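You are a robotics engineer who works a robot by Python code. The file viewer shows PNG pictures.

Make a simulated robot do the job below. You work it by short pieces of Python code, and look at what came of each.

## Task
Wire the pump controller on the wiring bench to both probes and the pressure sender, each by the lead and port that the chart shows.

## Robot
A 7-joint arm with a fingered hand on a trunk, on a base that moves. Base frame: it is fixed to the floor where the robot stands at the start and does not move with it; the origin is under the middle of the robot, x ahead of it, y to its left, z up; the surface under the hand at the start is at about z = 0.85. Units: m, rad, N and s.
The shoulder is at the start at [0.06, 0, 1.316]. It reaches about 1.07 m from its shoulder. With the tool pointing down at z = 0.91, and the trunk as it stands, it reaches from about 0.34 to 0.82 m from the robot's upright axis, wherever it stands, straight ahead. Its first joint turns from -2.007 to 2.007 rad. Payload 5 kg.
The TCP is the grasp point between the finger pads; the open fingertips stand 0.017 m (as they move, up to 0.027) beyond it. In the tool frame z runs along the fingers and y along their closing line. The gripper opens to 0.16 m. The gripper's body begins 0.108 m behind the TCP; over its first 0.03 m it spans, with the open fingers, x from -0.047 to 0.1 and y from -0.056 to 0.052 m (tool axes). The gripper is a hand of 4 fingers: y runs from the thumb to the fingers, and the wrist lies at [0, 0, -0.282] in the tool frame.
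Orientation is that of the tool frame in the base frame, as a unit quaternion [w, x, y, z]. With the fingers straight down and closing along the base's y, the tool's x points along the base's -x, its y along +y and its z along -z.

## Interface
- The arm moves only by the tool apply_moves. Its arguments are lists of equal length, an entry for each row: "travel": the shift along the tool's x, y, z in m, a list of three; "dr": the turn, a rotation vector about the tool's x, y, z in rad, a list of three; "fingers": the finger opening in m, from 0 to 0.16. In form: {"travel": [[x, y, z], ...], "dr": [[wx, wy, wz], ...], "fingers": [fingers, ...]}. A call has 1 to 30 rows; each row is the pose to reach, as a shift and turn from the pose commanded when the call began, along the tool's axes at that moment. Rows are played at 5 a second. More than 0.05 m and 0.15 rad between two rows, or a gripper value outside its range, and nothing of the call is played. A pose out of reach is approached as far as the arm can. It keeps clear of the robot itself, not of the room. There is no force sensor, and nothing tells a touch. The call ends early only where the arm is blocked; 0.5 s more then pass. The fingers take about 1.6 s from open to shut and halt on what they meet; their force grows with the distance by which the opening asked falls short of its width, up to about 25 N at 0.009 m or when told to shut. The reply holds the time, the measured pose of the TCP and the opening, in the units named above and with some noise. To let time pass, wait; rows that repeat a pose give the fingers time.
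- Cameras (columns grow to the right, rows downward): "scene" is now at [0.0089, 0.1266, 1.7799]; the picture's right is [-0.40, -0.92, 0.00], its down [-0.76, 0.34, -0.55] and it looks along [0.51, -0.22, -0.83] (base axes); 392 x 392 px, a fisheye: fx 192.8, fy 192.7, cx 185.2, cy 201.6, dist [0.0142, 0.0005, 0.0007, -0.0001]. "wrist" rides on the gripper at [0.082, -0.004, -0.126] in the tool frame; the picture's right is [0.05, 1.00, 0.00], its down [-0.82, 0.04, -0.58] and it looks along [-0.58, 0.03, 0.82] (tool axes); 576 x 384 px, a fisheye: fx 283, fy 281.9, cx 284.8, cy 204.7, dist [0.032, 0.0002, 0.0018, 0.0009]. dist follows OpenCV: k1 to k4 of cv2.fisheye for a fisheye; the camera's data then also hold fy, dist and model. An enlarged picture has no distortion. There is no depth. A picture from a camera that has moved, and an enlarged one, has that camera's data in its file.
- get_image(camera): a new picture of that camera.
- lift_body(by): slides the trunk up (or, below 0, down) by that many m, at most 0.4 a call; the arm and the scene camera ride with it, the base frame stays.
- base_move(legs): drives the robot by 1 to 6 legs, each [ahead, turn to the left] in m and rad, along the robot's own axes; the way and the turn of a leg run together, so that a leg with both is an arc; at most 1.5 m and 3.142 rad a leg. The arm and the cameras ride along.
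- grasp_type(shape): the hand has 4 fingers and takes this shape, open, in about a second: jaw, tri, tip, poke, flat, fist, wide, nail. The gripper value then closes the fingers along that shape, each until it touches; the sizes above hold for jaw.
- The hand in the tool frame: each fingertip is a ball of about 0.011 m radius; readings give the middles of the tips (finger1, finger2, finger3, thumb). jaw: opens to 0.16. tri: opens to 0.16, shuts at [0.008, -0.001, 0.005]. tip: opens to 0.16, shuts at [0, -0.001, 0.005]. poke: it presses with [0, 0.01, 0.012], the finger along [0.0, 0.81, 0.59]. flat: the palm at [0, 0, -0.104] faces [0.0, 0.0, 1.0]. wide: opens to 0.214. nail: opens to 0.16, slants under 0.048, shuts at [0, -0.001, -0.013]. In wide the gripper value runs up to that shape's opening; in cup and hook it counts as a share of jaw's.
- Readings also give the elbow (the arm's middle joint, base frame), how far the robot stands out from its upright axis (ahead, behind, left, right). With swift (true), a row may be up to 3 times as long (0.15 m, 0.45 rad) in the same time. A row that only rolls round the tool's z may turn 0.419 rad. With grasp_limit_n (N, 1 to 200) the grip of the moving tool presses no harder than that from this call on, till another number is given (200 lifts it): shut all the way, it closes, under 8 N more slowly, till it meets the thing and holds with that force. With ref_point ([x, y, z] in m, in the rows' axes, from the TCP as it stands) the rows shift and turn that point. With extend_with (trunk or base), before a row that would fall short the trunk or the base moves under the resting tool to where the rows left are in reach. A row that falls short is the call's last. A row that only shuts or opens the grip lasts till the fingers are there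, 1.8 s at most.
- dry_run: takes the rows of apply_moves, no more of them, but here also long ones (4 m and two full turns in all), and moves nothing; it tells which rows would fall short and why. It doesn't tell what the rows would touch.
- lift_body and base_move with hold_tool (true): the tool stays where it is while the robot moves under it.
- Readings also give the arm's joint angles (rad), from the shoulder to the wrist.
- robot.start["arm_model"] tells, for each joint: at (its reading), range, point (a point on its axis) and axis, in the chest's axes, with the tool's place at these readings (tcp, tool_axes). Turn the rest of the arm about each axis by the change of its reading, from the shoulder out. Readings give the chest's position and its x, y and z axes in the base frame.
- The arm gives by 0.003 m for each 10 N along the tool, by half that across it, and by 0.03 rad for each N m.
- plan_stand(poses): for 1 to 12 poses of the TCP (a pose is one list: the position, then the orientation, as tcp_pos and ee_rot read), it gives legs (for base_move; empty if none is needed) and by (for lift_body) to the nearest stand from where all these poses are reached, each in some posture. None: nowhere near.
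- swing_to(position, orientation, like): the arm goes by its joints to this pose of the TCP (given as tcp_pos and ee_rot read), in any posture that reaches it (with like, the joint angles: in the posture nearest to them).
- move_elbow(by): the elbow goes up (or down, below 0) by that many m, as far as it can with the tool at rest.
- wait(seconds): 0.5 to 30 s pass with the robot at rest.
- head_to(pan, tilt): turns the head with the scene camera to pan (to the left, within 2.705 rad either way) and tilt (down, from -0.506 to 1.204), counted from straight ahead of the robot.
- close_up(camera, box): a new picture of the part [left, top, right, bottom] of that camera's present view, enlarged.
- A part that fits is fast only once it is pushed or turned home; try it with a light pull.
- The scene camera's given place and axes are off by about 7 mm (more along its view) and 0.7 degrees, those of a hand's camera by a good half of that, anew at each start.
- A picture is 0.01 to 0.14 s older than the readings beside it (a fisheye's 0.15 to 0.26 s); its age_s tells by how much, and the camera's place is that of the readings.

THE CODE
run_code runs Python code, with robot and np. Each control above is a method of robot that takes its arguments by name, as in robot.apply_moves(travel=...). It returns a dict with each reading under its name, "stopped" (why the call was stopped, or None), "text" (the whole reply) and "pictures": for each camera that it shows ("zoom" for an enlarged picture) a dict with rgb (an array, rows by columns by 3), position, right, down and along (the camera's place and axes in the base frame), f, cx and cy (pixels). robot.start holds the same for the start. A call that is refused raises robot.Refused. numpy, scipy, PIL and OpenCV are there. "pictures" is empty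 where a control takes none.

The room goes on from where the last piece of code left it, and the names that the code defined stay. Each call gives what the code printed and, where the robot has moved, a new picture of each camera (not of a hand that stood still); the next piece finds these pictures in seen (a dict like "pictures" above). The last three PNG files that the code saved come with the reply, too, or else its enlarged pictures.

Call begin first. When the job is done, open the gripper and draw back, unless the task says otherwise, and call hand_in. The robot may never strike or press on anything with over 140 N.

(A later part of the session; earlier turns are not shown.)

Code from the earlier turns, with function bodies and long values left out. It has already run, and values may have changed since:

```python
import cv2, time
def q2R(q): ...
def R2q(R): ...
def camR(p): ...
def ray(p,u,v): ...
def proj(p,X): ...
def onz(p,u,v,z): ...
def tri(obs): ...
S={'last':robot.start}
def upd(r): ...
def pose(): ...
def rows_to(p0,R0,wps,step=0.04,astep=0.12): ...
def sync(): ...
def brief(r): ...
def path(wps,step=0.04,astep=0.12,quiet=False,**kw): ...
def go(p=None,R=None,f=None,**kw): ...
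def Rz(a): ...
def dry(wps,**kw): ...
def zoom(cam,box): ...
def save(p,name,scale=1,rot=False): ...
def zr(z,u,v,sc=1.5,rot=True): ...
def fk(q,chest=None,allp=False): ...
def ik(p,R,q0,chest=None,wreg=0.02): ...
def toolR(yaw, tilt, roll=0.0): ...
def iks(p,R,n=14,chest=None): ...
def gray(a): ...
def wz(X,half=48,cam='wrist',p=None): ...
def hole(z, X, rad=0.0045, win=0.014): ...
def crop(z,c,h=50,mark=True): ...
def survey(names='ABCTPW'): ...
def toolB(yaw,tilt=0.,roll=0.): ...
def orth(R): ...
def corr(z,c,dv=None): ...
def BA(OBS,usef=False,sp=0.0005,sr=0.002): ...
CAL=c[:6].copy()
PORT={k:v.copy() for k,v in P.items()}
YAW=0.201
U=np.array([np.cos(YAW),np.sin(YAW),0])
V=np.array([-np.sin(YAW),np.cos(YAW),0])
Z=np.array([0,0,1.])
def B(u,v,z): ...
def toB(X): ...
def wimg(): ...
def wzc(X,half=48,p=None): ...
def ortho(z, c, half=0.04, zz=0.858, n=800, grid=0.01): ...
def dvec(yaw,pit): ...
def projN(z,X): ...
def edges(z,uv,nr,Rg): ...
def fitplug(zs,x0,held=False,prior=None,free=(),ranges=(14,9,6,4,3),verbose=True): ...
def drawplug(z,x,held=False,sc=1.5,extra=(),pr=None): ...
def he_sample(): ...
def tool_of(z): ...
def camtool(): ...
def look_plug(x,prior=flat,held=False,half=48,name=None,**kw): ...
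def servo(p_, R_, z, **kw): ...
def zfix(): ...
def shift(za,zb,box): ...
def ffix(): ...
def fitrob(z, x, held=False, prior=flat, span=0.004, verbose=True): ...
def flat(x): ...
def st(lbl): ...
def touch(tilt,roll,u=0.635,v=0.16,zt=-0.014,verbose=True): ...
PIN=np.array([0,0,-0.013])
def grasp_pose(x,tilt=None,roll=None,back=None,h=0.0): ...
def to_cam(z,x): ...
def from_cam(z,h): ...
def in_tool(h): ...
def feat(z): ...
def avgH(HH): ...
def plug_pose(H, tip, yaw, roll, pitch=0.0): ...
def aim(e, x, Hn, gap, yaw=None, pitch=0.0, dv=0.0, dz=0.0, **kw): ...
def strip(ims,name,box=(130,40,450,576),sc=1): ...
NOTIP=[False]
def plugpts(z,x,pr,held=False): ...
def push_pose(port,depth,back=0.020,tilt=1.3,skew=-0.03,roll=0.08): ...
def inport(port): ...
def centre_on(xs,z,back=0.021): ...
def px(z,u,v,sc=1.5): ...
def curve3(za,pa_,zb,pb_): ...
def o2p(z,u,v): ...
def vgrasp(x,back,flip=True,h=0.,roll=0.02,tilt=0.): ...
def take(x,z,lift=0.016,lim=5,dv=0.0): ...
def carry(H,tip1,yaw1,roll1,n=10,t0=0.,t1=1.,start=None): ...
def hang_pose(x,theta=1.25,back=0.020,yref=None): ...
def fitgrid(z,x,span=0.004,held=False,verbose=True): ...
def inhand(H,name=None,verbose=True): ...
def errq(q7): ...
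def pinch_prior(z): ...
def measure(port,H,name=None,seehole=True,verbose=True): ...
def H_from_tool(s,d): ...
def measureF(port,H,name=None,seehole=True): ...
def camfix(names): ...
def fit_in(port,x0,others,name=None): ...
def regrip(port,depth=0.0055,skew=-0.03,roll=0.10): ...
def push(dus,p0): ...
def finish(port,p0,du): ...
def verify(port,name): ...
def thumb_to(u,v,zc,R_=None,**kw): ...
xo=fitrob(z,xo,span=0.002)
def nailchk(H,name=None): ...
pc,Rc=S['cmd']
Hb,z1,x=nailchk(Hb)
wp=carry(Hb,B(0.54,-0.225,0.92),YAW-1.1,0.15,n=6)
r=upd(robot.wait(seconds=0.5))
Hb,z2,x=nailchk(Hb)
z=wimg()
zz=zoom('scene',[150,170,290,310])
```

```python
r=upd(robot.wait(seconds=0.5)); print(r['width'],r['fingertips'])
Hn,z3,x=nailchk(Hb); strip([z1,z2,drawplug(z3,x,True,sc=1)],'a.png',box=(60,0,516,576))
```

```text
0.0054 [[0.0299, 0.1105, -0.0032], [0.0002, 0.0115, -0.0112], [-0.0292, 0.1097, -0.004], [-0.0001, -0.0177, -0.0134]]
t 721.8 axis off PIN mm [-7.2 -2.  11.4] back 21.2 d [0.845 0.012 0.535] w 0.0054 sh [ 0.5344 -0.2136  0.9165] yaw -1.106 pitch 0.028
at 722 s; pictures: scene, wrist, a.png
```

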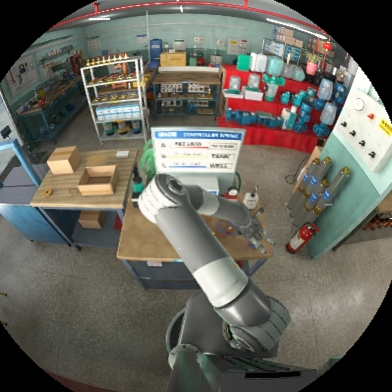

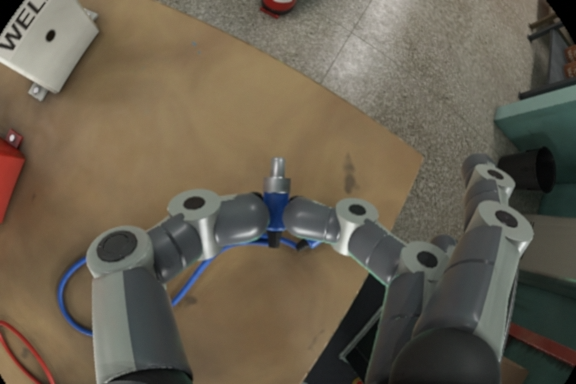

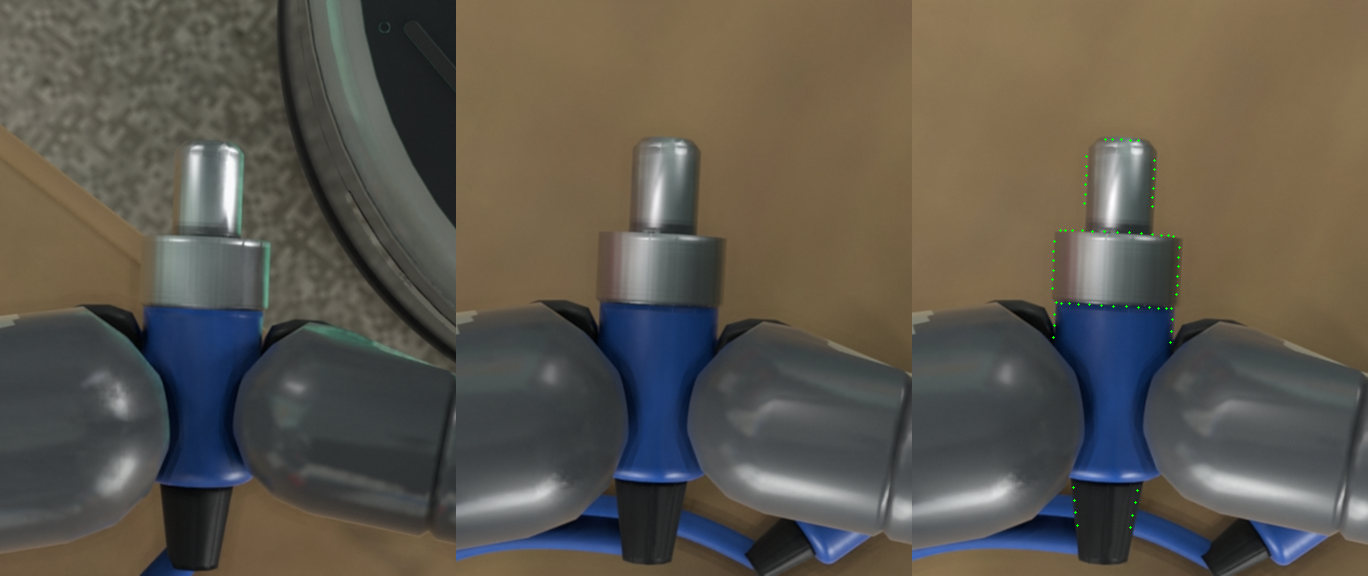

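```python
Hb=Hn
wp=carry(Hb,B(0.63,-0.24,0.892),YAW-0.7,0.15,n=6); print(dry(wp)); path(wp,step=0.01,astep=0.06); r=upd(robot.wait(seconds=0.5))
Hb,z2,x=nailchk(Hb); print(r['joint angles'],r['elbow'])
wp=carry(Hb,B(0.70,-0.229,0.90),YAW,0.10,n=6); print(dry(wp))
z=wimg(); save(z,'w0.png',2); strip([z3,z2],'a.png',box=(60,0,516,576))
```

```text
every row is in reach
fingertips at the last pose, as now bent (base frame): [[0.613, -0.203, 0.93], [0.632, -0.105, 0.906], [0.566, -0.184, 0.899], [0.645, -0.078, 0.903]]
t 724.6 pos [ 0.6426 -0.0972  0.8949] err(mm) [0.3 1.5 0.1] rot err [-0.001 -0.003 -0.   ] w 0.0053 stopped None
t 725.5 axis off PIN mm [-7.  -1.7 13.3] back 20.3 d [ 0.884 -0.006  0.468] w 0.0054 sh [ 0.6218 -0.2314  0.8906] yaw -0.669 pitch 0.078
[-0.824, 1.299, -0.953, 1.988, 1.95, 0.459, 0.398] [0.3391, 0.2532, 1.3688]
every row is in reach
fingertips at the last pose, as now bent (base frame): [[0.752, -0.192, 0.932], [0.704, -0.103, 0.914], [0.701, -0.205, 0.904], [0.697, -0.075, 0.914]]
at 725 s; pictures: scene, wrist, w0.png, a.png
```

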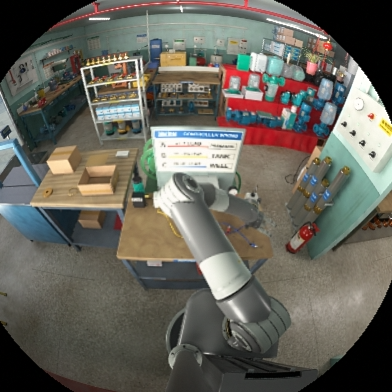

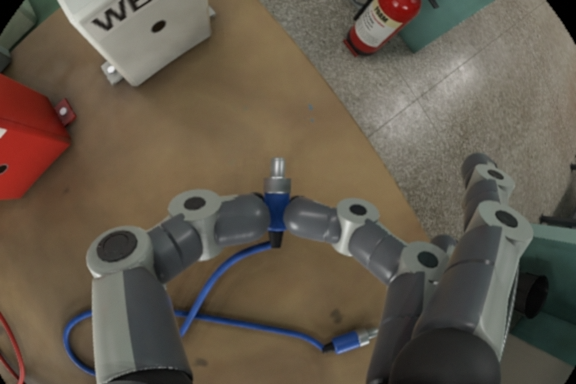

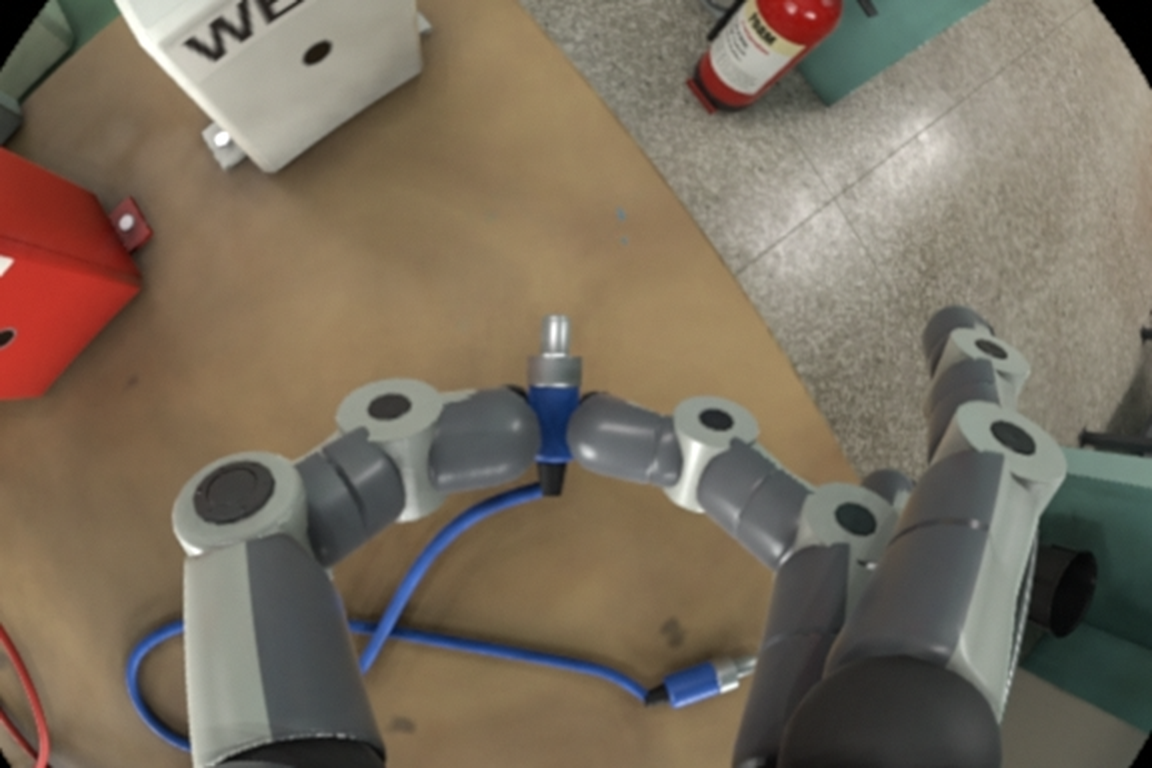

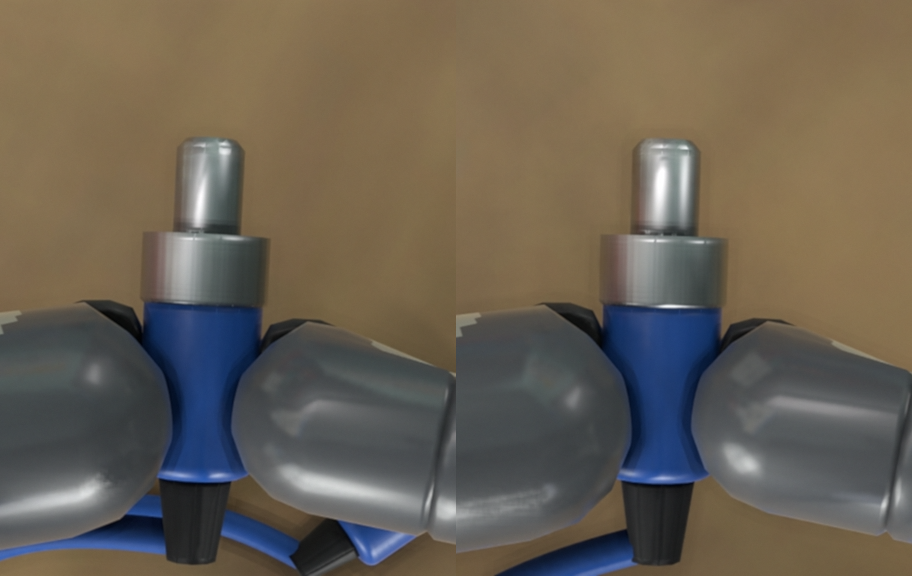

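```python
def onv(z,px,py,v):
    d=ray(z,px,py); t=(v-z['position']@V)/(d@V); return toB(z['position']+d*t)
def onu(z,px,py,u):
    d=ray(z,px,py); t=(u-z['position']@U)/(d@U); return toB(z['position']+d*t)
for nm,(a,b) in dict(top=(345,55),cap=(328,87),hole=(322,122)).items():
    print(nm,onv(zz,a/1.3,b/1.3,-0.229),onu(zz,a/1.3,b/1.3,0.76),onu(zz,a/1.3,b/1.3,0.7328))
wp=carry(Hb,B(0.685,-0.229,0.90),YAW,0.10,n=6); print(dry(wp)); path(wp,step=0.01,astep=0.06); r=upd(robot.wait(seconds=0.5))
Hb,z2,x=nailchk(Hb); print(r['joint angles'],r['elbow'])
z=wimg(); save(z,'w0.png',2); zz2=zoom('scene',[215,180,285,250]); save(zz2,'s.png',1.5)
```

```text
top [ 0.7389 -0.229   1.0375] [ 0.76   -0.2412  1.0151] [ 0.7328 -0.2255  1.0439]
cap [ 0.7474 -0.229   0.9414] [ 0.76   -0.2361  0.9266] [ 0.7328 -0.2207  0.9588]
hole [ 0.7151 -0.229   0.8751] [ 0.76   -0.2558  0.8149] [ 0.7328 -0.2396  0.8514]
every row is in reach
fingertips at the last pose, as now bent (base frame): [[0.737, -0.195, 0.932], [0.689, -0.106, 0.914], [0.686, -0.208, 0.904], [0.682, -0.078, 0.914]]
t 728.5 pos [ 0.6921 -0.0934  0.9037] err(mm) [-0.4  0.6  0. ] rot err [-0.001  0.001  0.003] w 0.0048 stopped None
t 729.3 axis off PIN mm [-6.9 -1.1 12.7] back 20.3 d [ 0.879 -0.023  0.476] w 0.0048 sh [ 0.672  -0.2281  0.9001] yaw 0.015 pitch -0.015
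[-0.59, 1.293, -0.986, 1.873, 1.813, 0.974, -0.471] [0.3925, 0.1837, 1.3772]
at 730 s; pictures: scene, wrist, w0.png, s.png
```

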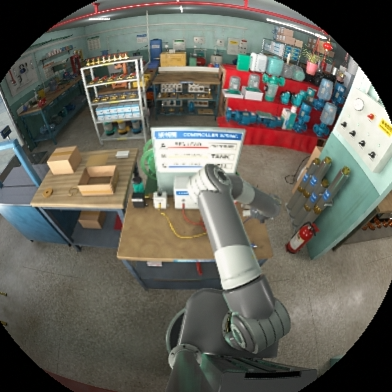

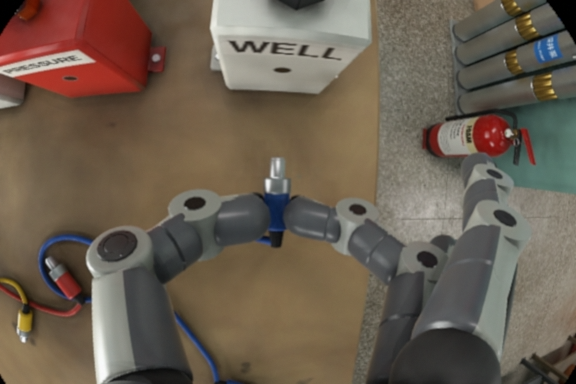

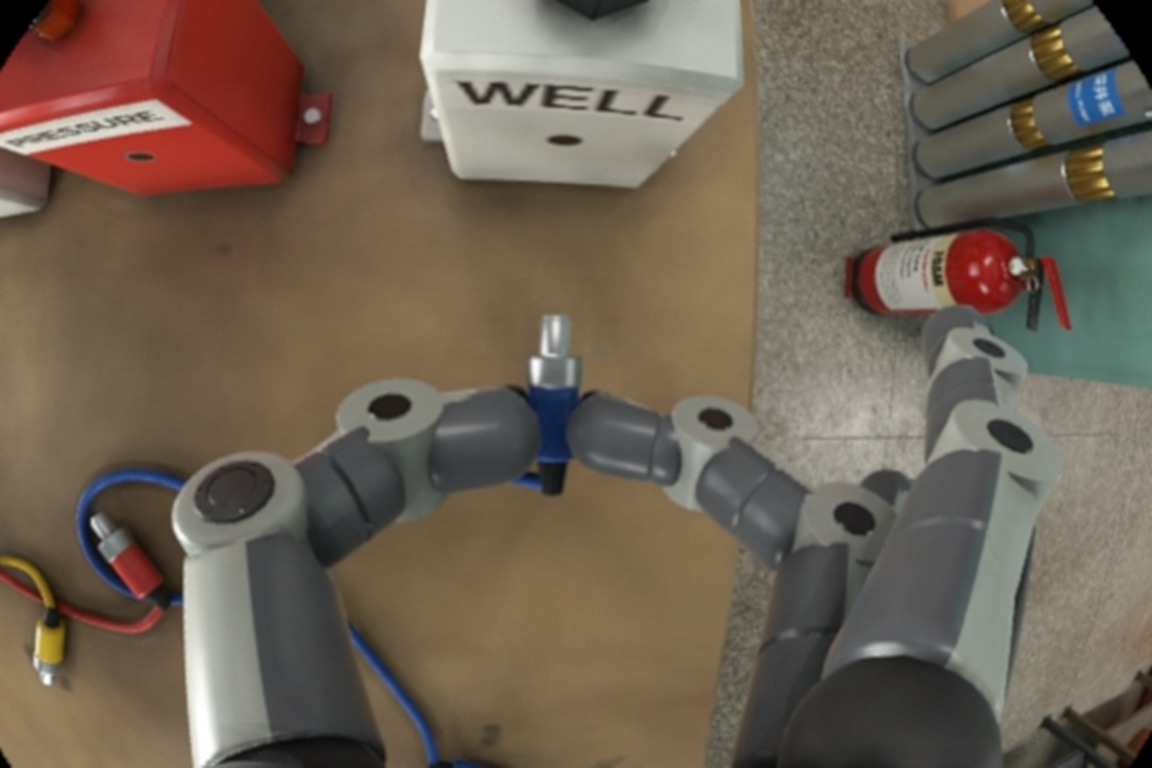

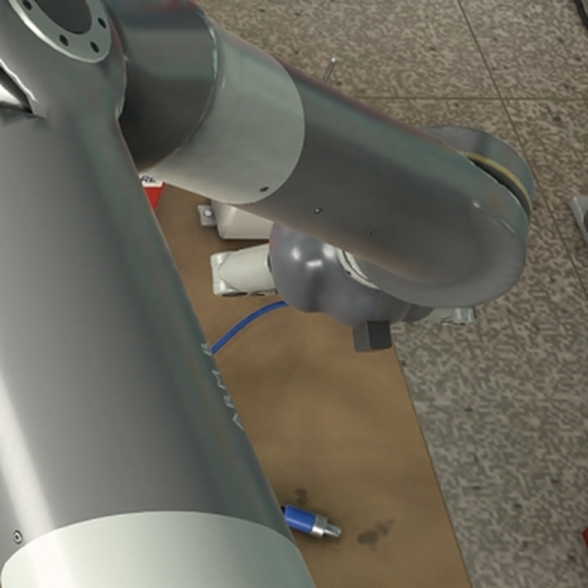

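```python
def holeat(port,name=None):
    X=PORT[port]; z=wzc(X,half=40); h=hole2(z,X)
    if h is None: print('no hole'); return None,z
    d=ray(z,*h); t=((X-z['position'])@U)/(d@U); Xf=z['position']+d*t
    Xh=z['position']+d*((X-z['position'])@d)
    print('hole on face - model mm',np.round(toB(Xf-X)*1000,1),'perp shift',np.round(toB(Xh-X)*1000,1),'cam',np.round(toB(z['position']),4))
    if name:
        a=np.asarray(z['rgb']).astype(np.uint8).copy(); cv2.circle(a,tuple(int(round(k)) for k in h),2,(0,255,0),-1); cv2.circle(a,tuple(int(round(k)) for k in proj(z,X)),2,(255,0,255),-1); save(a,name)
    return Xh-X,z
def hole2(z,X):
    c=proj(z,X); s=z['f']/np.dot(X-z['position'],z['along'])
    g=cv2.GaussianBlur(np.asarray(z['rgb']).astype(float).max(2),(0,0),0.8); Hh,Wd=g.shape; yy,xx=np.mgrid[:Hh,:Wd]
    el=abs(((X-z['position'])@U)/np.linalg.norm(X-z['position']))
    m=(np.abs(xx-c[0])<0.008*s)&(np.abs(yy-c[1])<(0.0045*el+0.002)*s)
    bg=np.percentile(g[m],75); lo=g[m].min()
    if bg-lo<40: return None
    n,lab,st,ce=cv2.connectedComponentsWithStats(((g<(bg+lo)/2)).astype(np.uint8))
    c2=[(np.hypot(*(ce[i]-c)),i) for i in range(1,n) if 0.005*s<st[i,2]<0.013*s]
    if not c2: return None
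    d,i=min(c2)
    return ce[i] if d<0.005*s else None
sh0,zh=holeat('W','h0.png')
e,x,Hn,z=measure('W',Hb,seehole=False)
aim(e,x,Hn,0.016,yaw=0.0,pitch=0.05,step=0.008)
sh1,zh=holeat('W','h1.png')
e,x,Hb,z=measure('W',Hn,'a.png',seehole=False); print(S['last']['width'])
```

```text
hole on face - model mm [0.  0.2 1.7] perp shift [0.5 0.  0.2] cam [ 0.6784 -0.2127  1.0554]
tip-hole mm (u,v,z) [-49.72   1.26   1.45] yaw 0.009 pitch -0.040 cam shift [0. 0. 0.] in tool [11.7 -1.7  8. ] [ 0.867 -0.019  0.498] cmd [ 0.6598 -0.2304  0.9037]
hole on face - model mm [-0.   1.2  1.4] perp shift [ 0.3  1.1 -0. ] cam [ 0.6995 -0.2139  1.0512]
tip-hole mm (u,v,z) [-14.31   0.31  -2.31] yaw 0.008 pitch 0.099 cam shift [0. 0. 0.] in tool [11.3 -1.6  9.1] [ 0.889 -0.018  0.457] cmd [ 0.6934 -0.2314  0.9   ]
0.0048
at 733 s; pictures: scene, wrist, h0.png, h1.png, a.png
```

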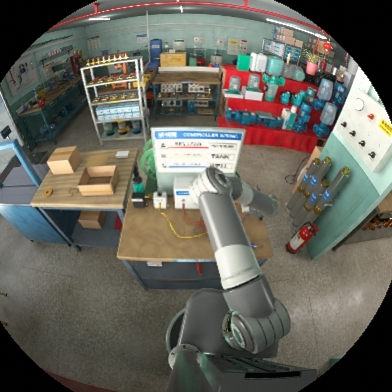

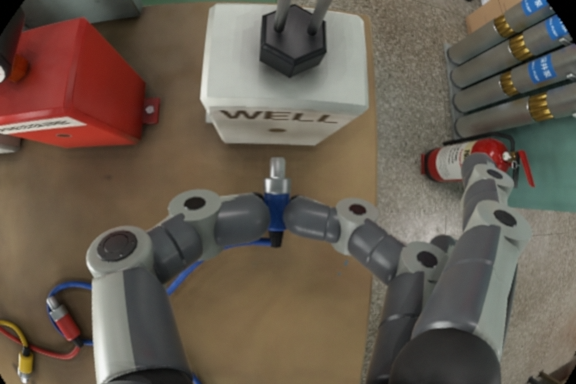

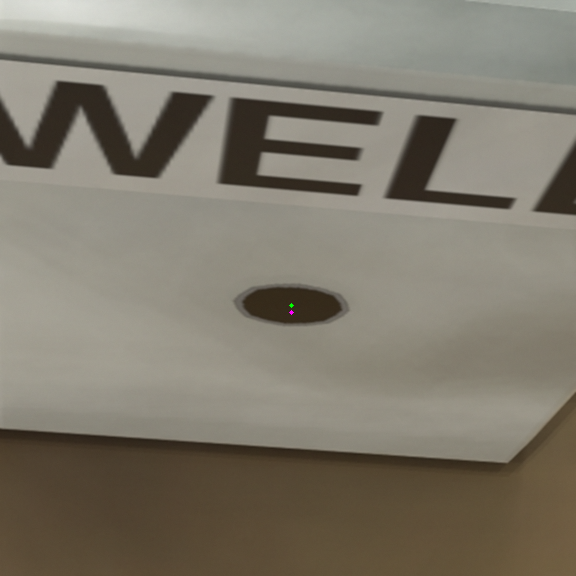

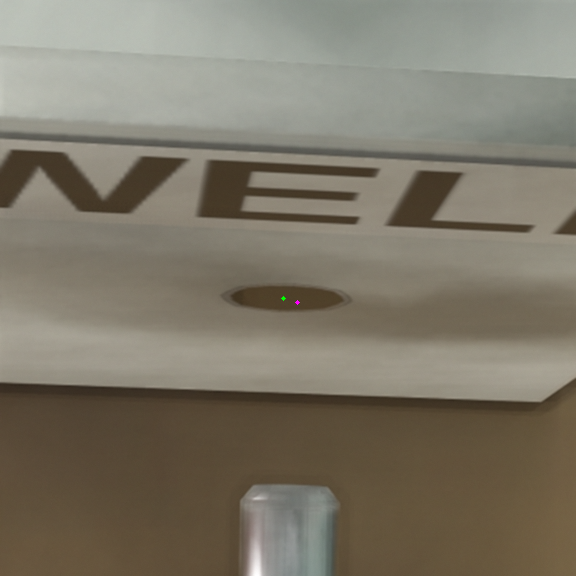

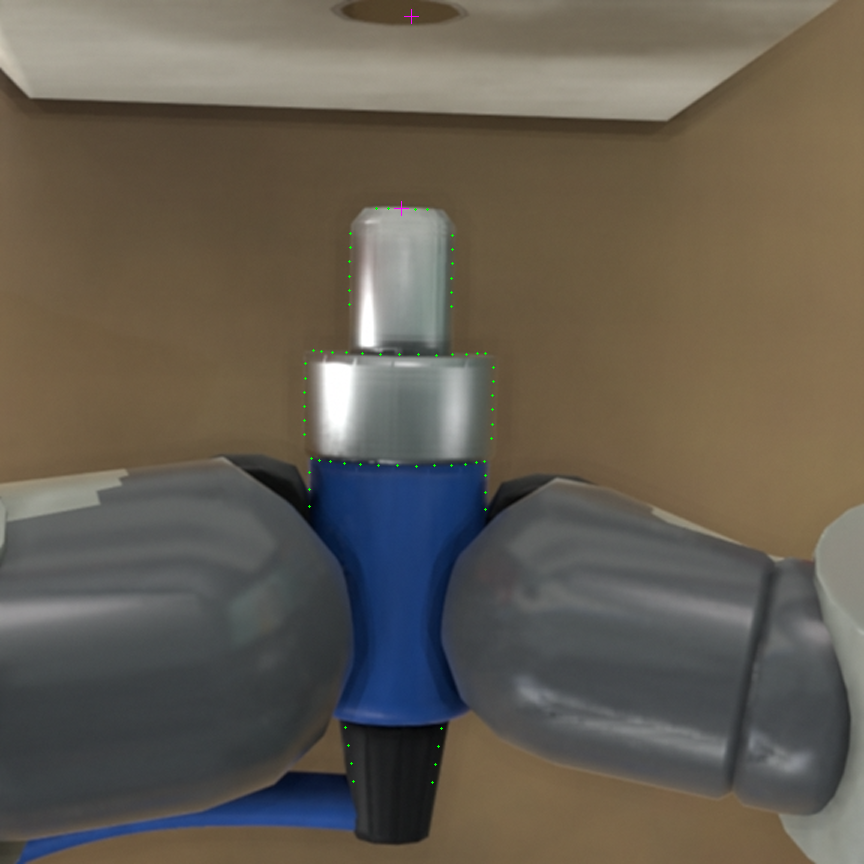

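```python
def meas_avg(port,H,n=3,name=None):
    E=[];T=[];Sh=[];Dd=[];SH=[]
    for i in range(n):
        z=feat(zfix()); x=fitplug([z],from_cam(z,H),held=True,ranges=(8,5,3,3),verbose=False); Hn=to_cam(z,x); X=PORT[port]; sh=np.zeros(3)
        h=hole2(z,X) if 12<proj(z,X)[1] else None
        if h is not None:
            d=ray(z,*h); sh=z['position']+d*((X-z['position'])@d)-X
        E.append(toB(x[:3]+dvec(x[3],x[4])*0.011-X-sh)); Sh.append(Hn[0]); Dd.append(Hn[1]); SH.append(toB(sh) if h is not None else np.full(3,np.nan))
    d=np.mean(Dd,0); Hn=(np.mean(Sh,0),d/np.linalg.norm(d)); x=from_cam(z,Hn); e=np.mean(E,0); s,d=in_tool(Hn)
    print('e mm',np.round(e*1000,2),'z each',np.round(np.array(E)[:,2]*1000,1),'yaw %.3f pitch %.3f'%(x[3]-YAW,x[4]),'hole shift',np.round(np.array(SH)[:,1]*1000,1),'in tool',np.round(s*1000,1),np.round(d,3),'cmd',np.round(toB(S['cmd'][0]),4),'w',S['last']['width'])
    if name: save(drawplug(z,x,True,extra=[X+sh,x[:3]+dvec(x[3],x[4])*0.011]),name)
    return e,x,Hn,z
e[1]-=0.001
aim(e,x,Hb,0.006,step=0.004)
e,x,Hb,z=meas_avg('W',Hb)
aim(e,x,Hb,0.0025,step=0.003)
e,x,Hb,z=meas_avg('W',Hb,name='a.png')
```

```text
e mm [-6.85  0.1   3.62] z each [3.6 3.6 3.7] yaw -0.006 pitch 0.068 hole shift [nan nan nan] in tool [12.  -1.7  7.8] [ 0.875 -0.009  0.484] cmd [ 0.7017 -0.2307  0.9023] w 0.0048
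e mm [-3.99 -1.01 -2.11] z each [-2.1 -2.2 -2. ] yaw -0.037 pitch 0.066 hole shift [nan nan nan] in tool [11.6 -1.5  8.2] [0.872 0.022 0.488] cmd [ 0.706  -0.2308  0.8987] w 0.0048
at 738 s; pictures: scene, wrist, a.png
```

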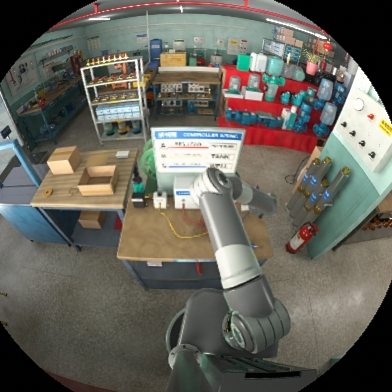

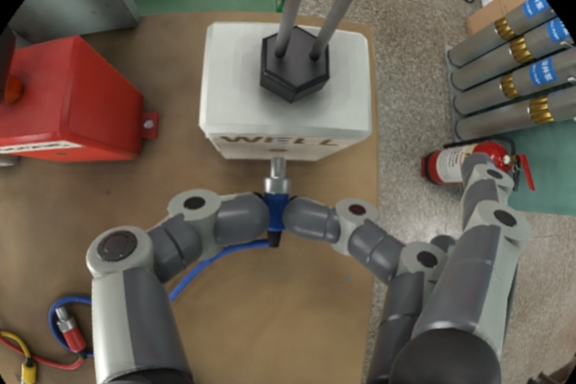

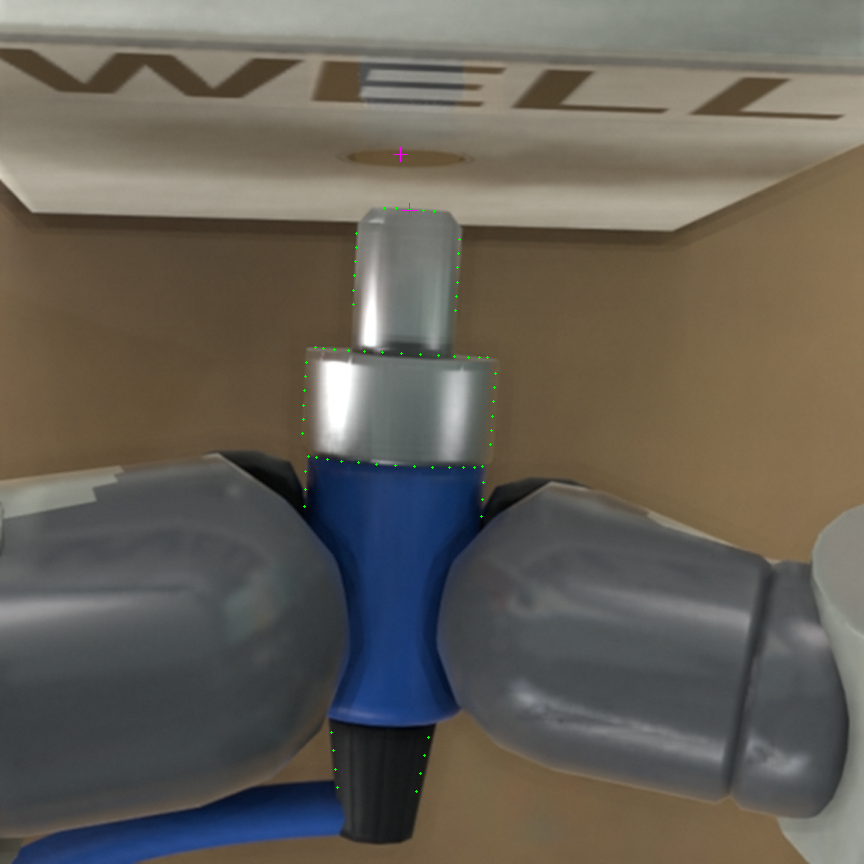

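```python
def nudge(du,dv,dz,step=0.002,**kw):
    go(S['cmd'][0]+B(du,dv,dz)*1e-3,step=step,quiet=True,**kw); return upd(robot.wait(seconds=0.6))
nudge(1.5,0.2,1.6)
e,x,Hb,z=meas_avg('W',Hb,n=1); print('meas-cmd',np.round(toB(pose()[0]-S['cmd'][0])*1000,1))
upd(robot.wait(seconds=0.5))
e,x,Hb,z=meas_avg('W',Hb,n=1,name='a.png'); print('meas-cmd',np.round(toB(pose()[0]-S['cmd'][0])*1000,1))
```

```text
e mm [-0.44 -0.57 -0.4 ] z each [-0.4] yaw -0.036 pitch 0.058 hole shift [nan] in tool [11.8 -1.4  7.9] [0.869 0.022 0.494] cmd [ 0.7075 -0.2306  0.9003] w 0.0048
meas-cmd [-0.7 -0.2 -0.8]
e mm [-0.44 -0.57 -0.51] z each [-0.5] yaw -0.036 pitch 0.059 hole shift [nan] in tool [11.8 -1.4  7.9] [0.87  0.022 0.493] cmd [ 0.7075 -0.2306  0.9003] w 0.0048
meas-cmd [-0.7 -0.2 -0.8]
at 740 s; pictures: scene, wrist, a.png
```

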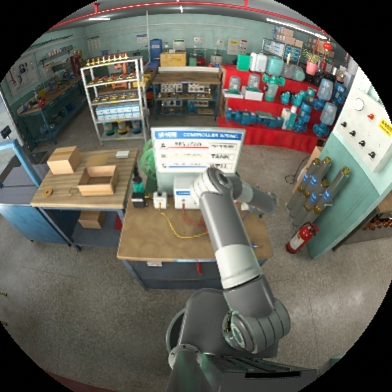

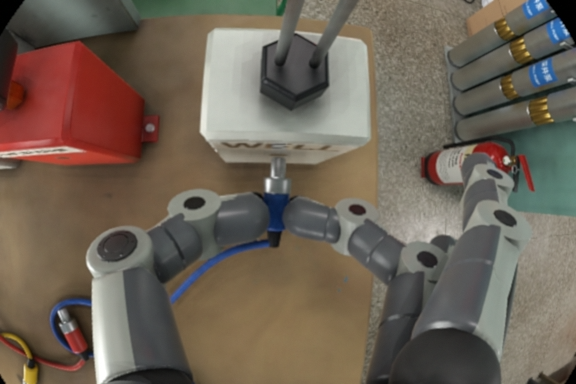

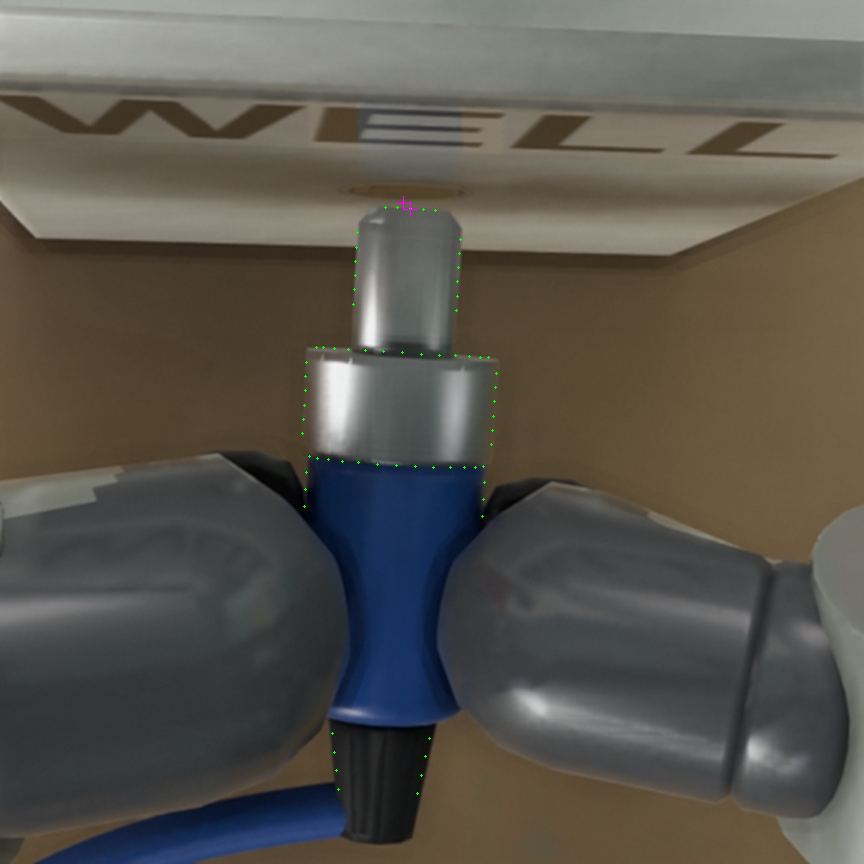

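```python
z0=z
nudge(1.5,0.2,0.7,step=0.001); z1=zfix()
nudge(1.5,0.0,0.0,step=0.001); z2=zfix()
for zq in (z1,z2): print(np.round(toB(tool_of(zq)[0]),4))
print(S['last']['width'])
strip([z0,z1,z2],'a.png',box=(100,0,476,576),sc=1.3)
```

```text
[ 0.7083 -0.2286  0.9003]
[ 0.709  -0.2285  0.9011]
0.0049
at 742 s; pictures: scene, wrist, a.png
```

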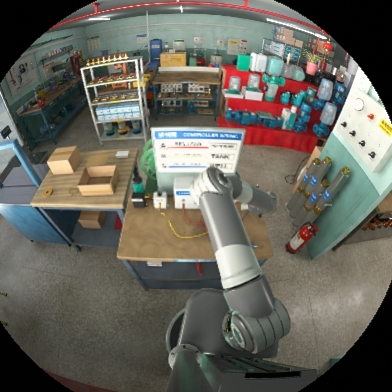

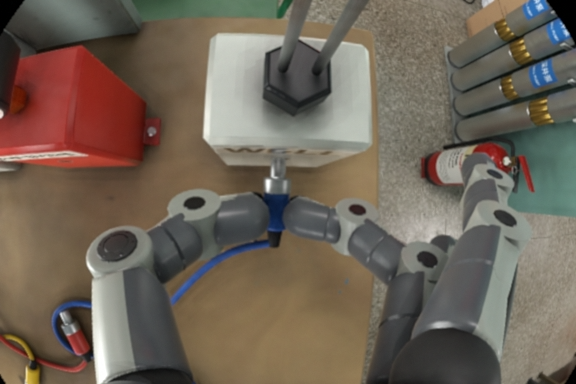

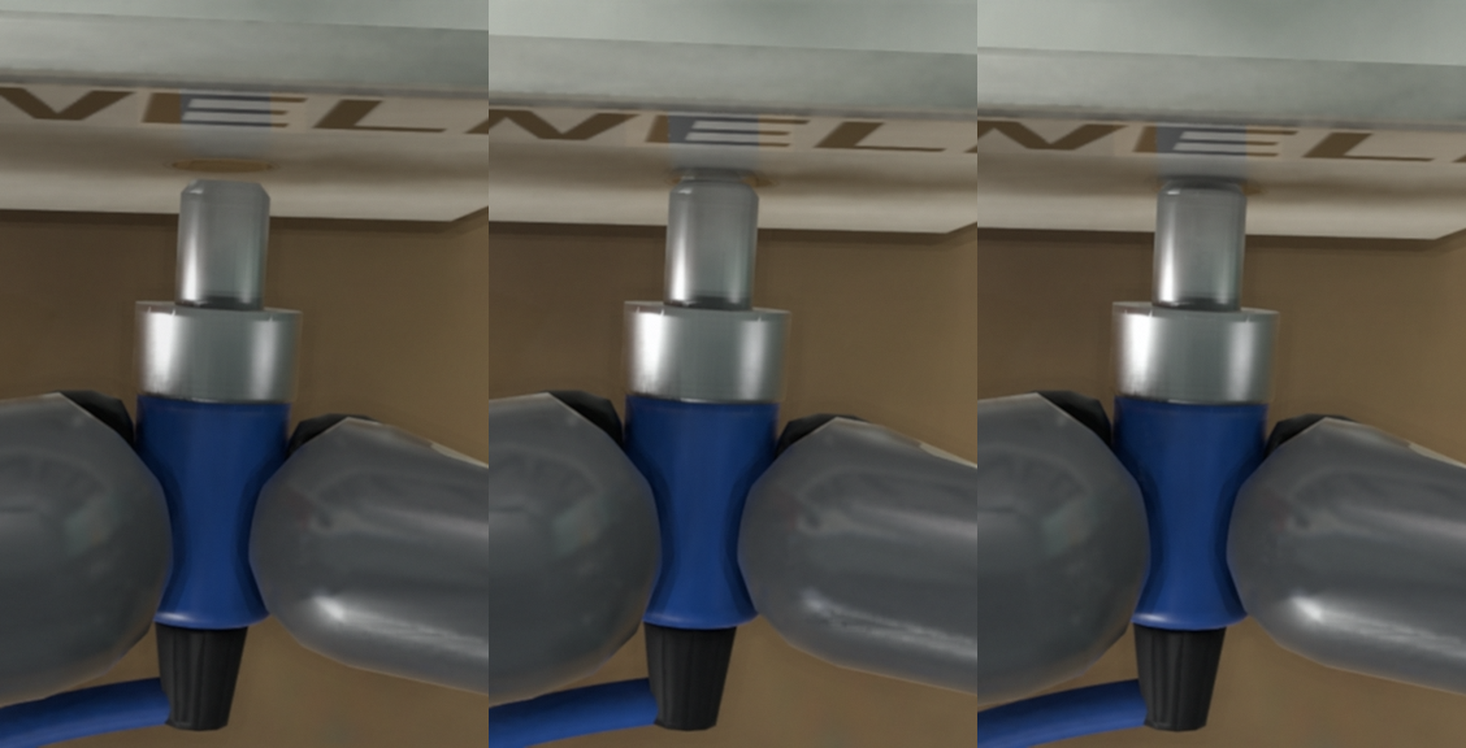

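```python
z0=z2
nudge(1.2,-0.6,0.0,step=0.001); z1=zfix()
nudge(1.2,0.0,0.0,step=0.001); z2=zfix()
for zq in (z1,z2): print(np.round(toB(tool_of(zq)[0]),4))
print(S['last']['width'],toB(S['cmd'][0]),toB(pose()[0]))
strip([z0,z1,z2],'a.png',box=(100,0,476,576),sc=1.3)
```

```text
[ 0.7113 -0.2304  0.8996]
[ 0.7116 -0.2291  0.8995]
0.0047 [ 0.7129 -0.231   0.901 ] [ 0.7115 -0.2315  0.9009]
at 745 s; pictures: scene, wrist, a.png
```

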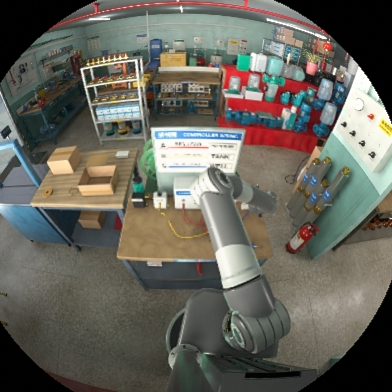

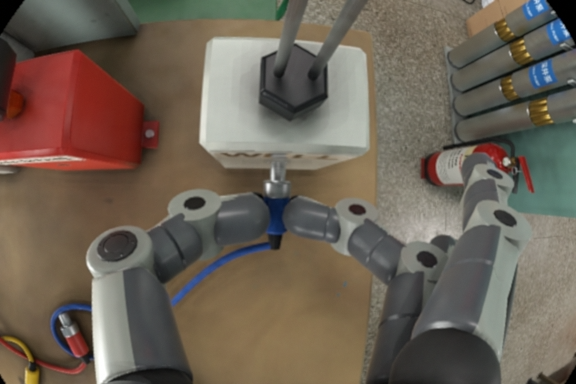

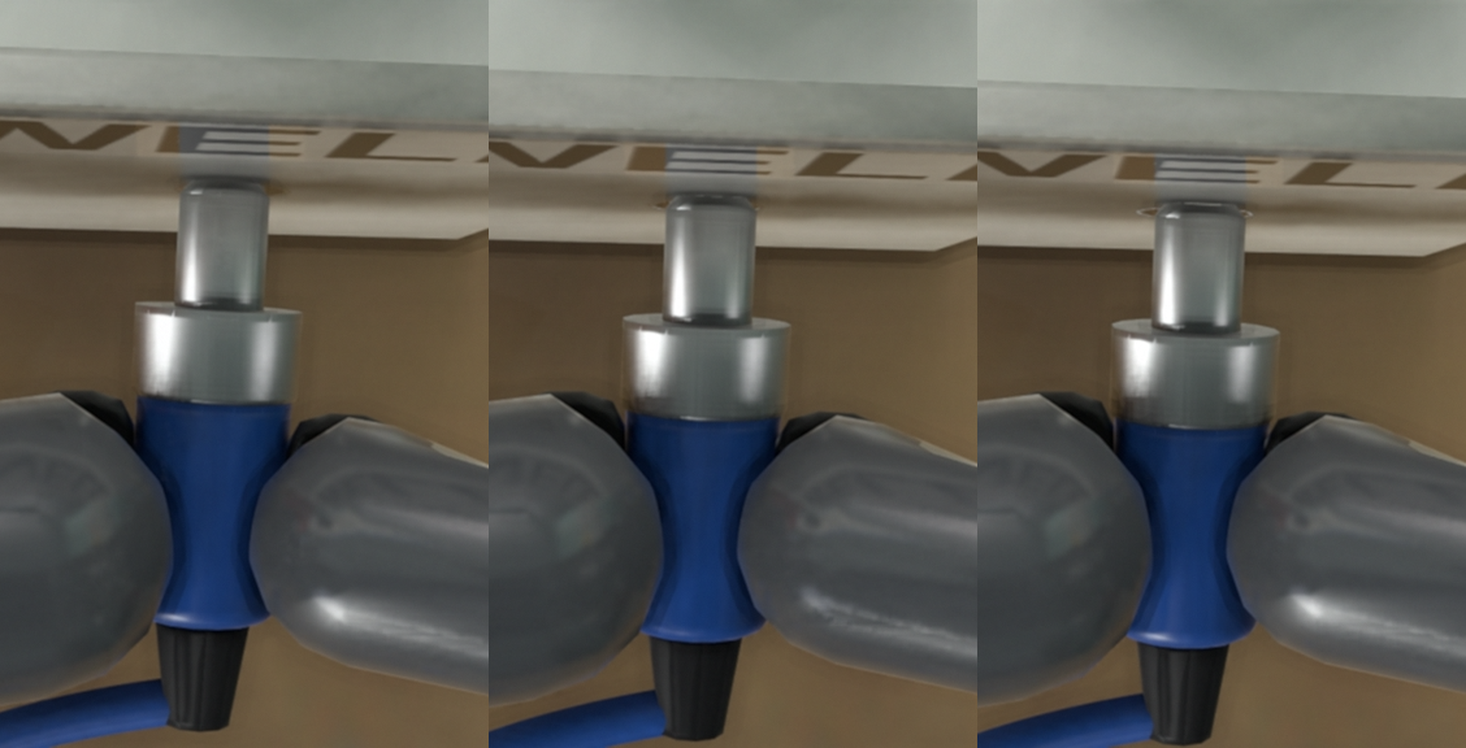

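```python
def fit_tip(port,H,name=None,dv=0.0):
    X=PORT[port]+V*dv; z=feat(zfix())
    NOTIP[0]=True
    xf=fitplug([z],from_cam(z,H),held=True,ranges=(24,16,10,6,4,3),verbose=False)
    def pr(x):
        d=dvec(x[3],x[4]); t=((X-x[:3])@U)/(d@U); w=x[:3]+d*t-X; return [w[2]/0.00005]
    x=fitplug([z],xf,held=True,prior=pr,ranges=(6,4,3),verbose=False); NOTIP[0]=False
    for nm,y in (('free',xf),('prior',x)):
        s,d=in_tool(to_cam(z,y)); tip=y[:3]+dvec(y[3],y[4])*0.011
        print(nm,'tip-hole',np.round(toB(tip-X)*1000,1),'yaw %.3f pitch %.3f'%(y[3]-YAW,y[4]),'in tool',np.round(s*1000,1),np.round(d,3),'back %.1f'%(((s-PIN)@d)*1000))
    if name: save(drawplug(z,x,True,extra=[X]),name)
    return x,to_cam(z,x),z
x,Hn,z=fit_tip('W',Hb,'a.png')
zq=zoom('wrist',[248,135,308,195]); save(zq,'b.png',1.5)
```

```text
free tip-hole [2.1 1.5 2.8] yaw -0.005 pitch 0.109 in tool [11.4 -1.7  5.1] [ 0.893 -0.003  0.449] back 18.3
prior tip-hole [1.9 1.3 0.1] yaw -0.007 pitch 0.071 in tool [ 9.9 -1.8  6.8] [ 0.876 -0.005  0.483] back 18.2
at 745 s; pictures: a.png, b.png
```

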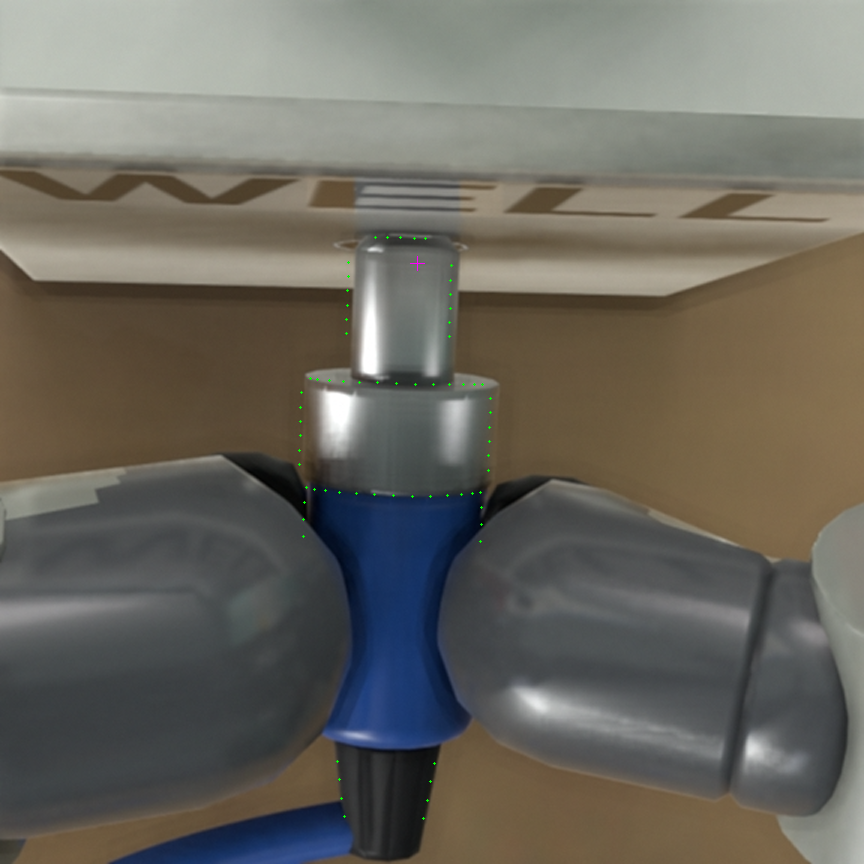

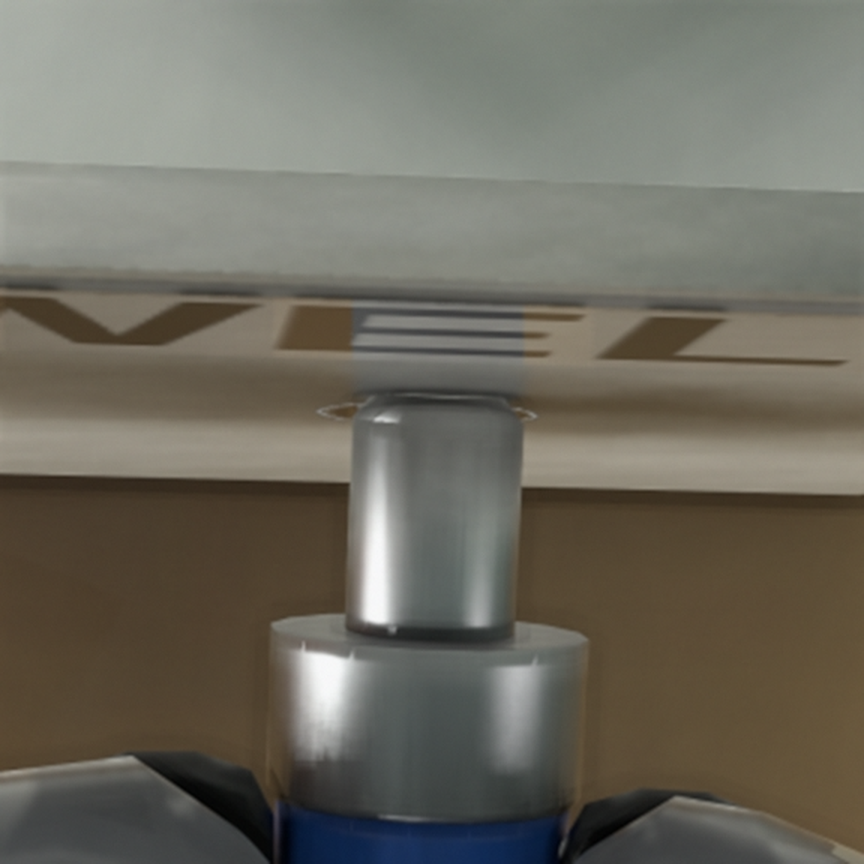

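```python
nudge(-3.0,0.3,-1.5,step=0.001)
e,x,Hb,z=meas_avg('W',Hn,n=2,name='a.png'); print('meas-cmd',np.round(toB(pose()[0]-S['cmd'][0])*1000,1),np.round(toB(tool_of(z)[0]),4))
zq=zoom('wrist',[248,135,308,195]); save(zq,'b.png',1.5)
```

```text
e mm [-1.12 -0.08  0.39] z each [0.5 0.3] yaw -0.017 pitch 0.116 hole shift [0.7 0.7] in tool [11.2 -1.5  5.5] [0.897 0.006 0.441] cmd [ 0.7099 -0.2307  0.8995] w 0.0047
meas-cmd [ 0.3 -0.4  0.3] [ 0.709  -0.2295  0.8975]
at 747 s; pictures: scene, wrist, a.png, b.png
```

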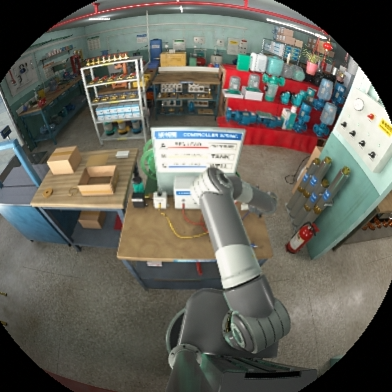

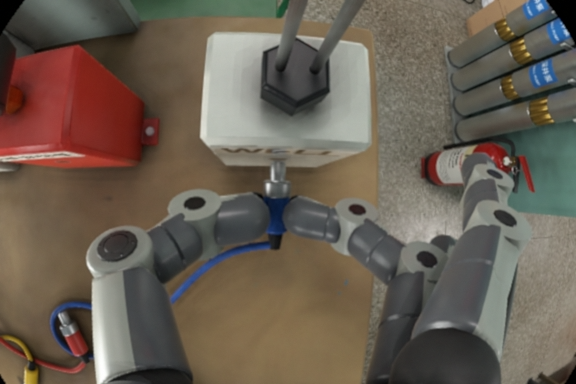

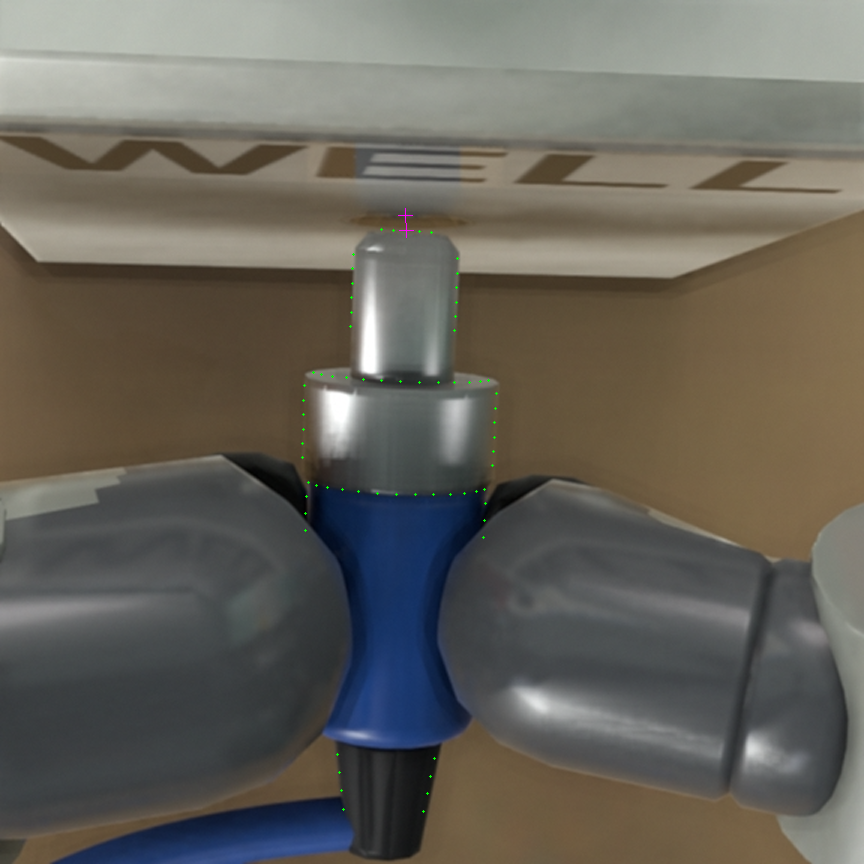

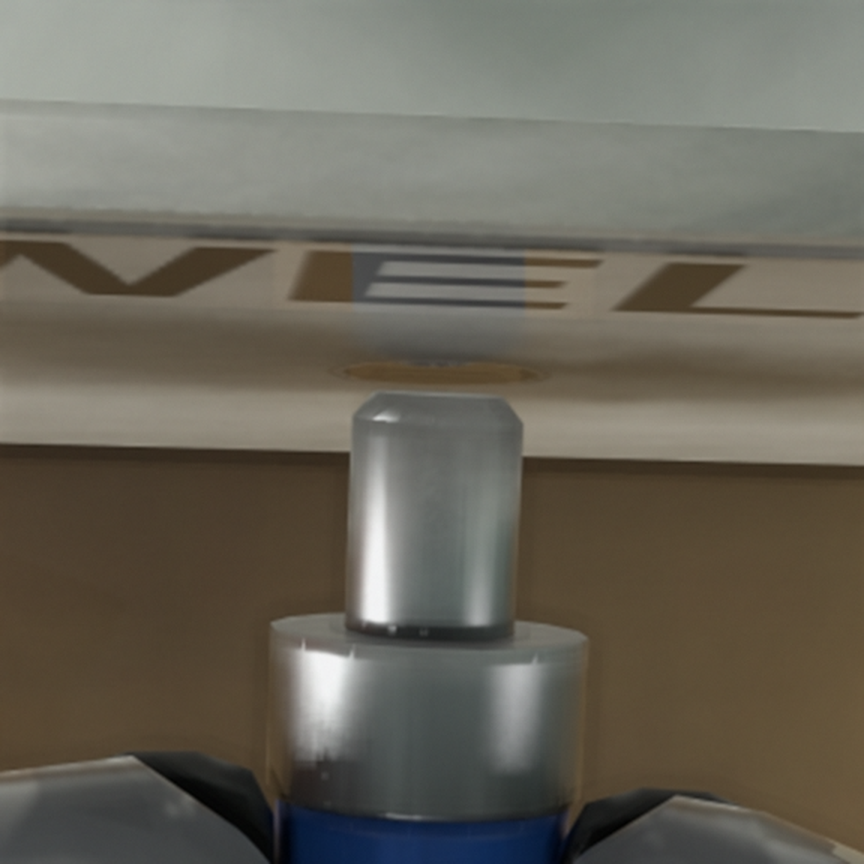

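```python
def cz(): return corr(zoom('wrist',[238,135,318,215]),CAL)
z0=cz()
nudge(1.5,-0.1,-0.3,step=0.001); z1=cz()
nudge(1.2,0.0,0.0,step=0.001); z2=cz()
for zq in (z0,z1,z2): print(np.round(toB(tool_of(zq)[0]),4))
print(S['last']['width'],toB(S['cmd'][0]),toB(pose()[0]))
strip([z0,z1,z2],'a.png',box=(110,60,466,576),sc=1.4)
```

```text
[ 0.709  -0.2295  0.8975]
[ 0.7101 -0.2286  0.8978]
[ 0.7114 -0.2298  0.8974]
0.0047 [ 0.7126 -0.2308  0.8992] [ 0.7111 -0.2313  0.8998]
at 751 s; pictures: scene, wrist, a.png
```

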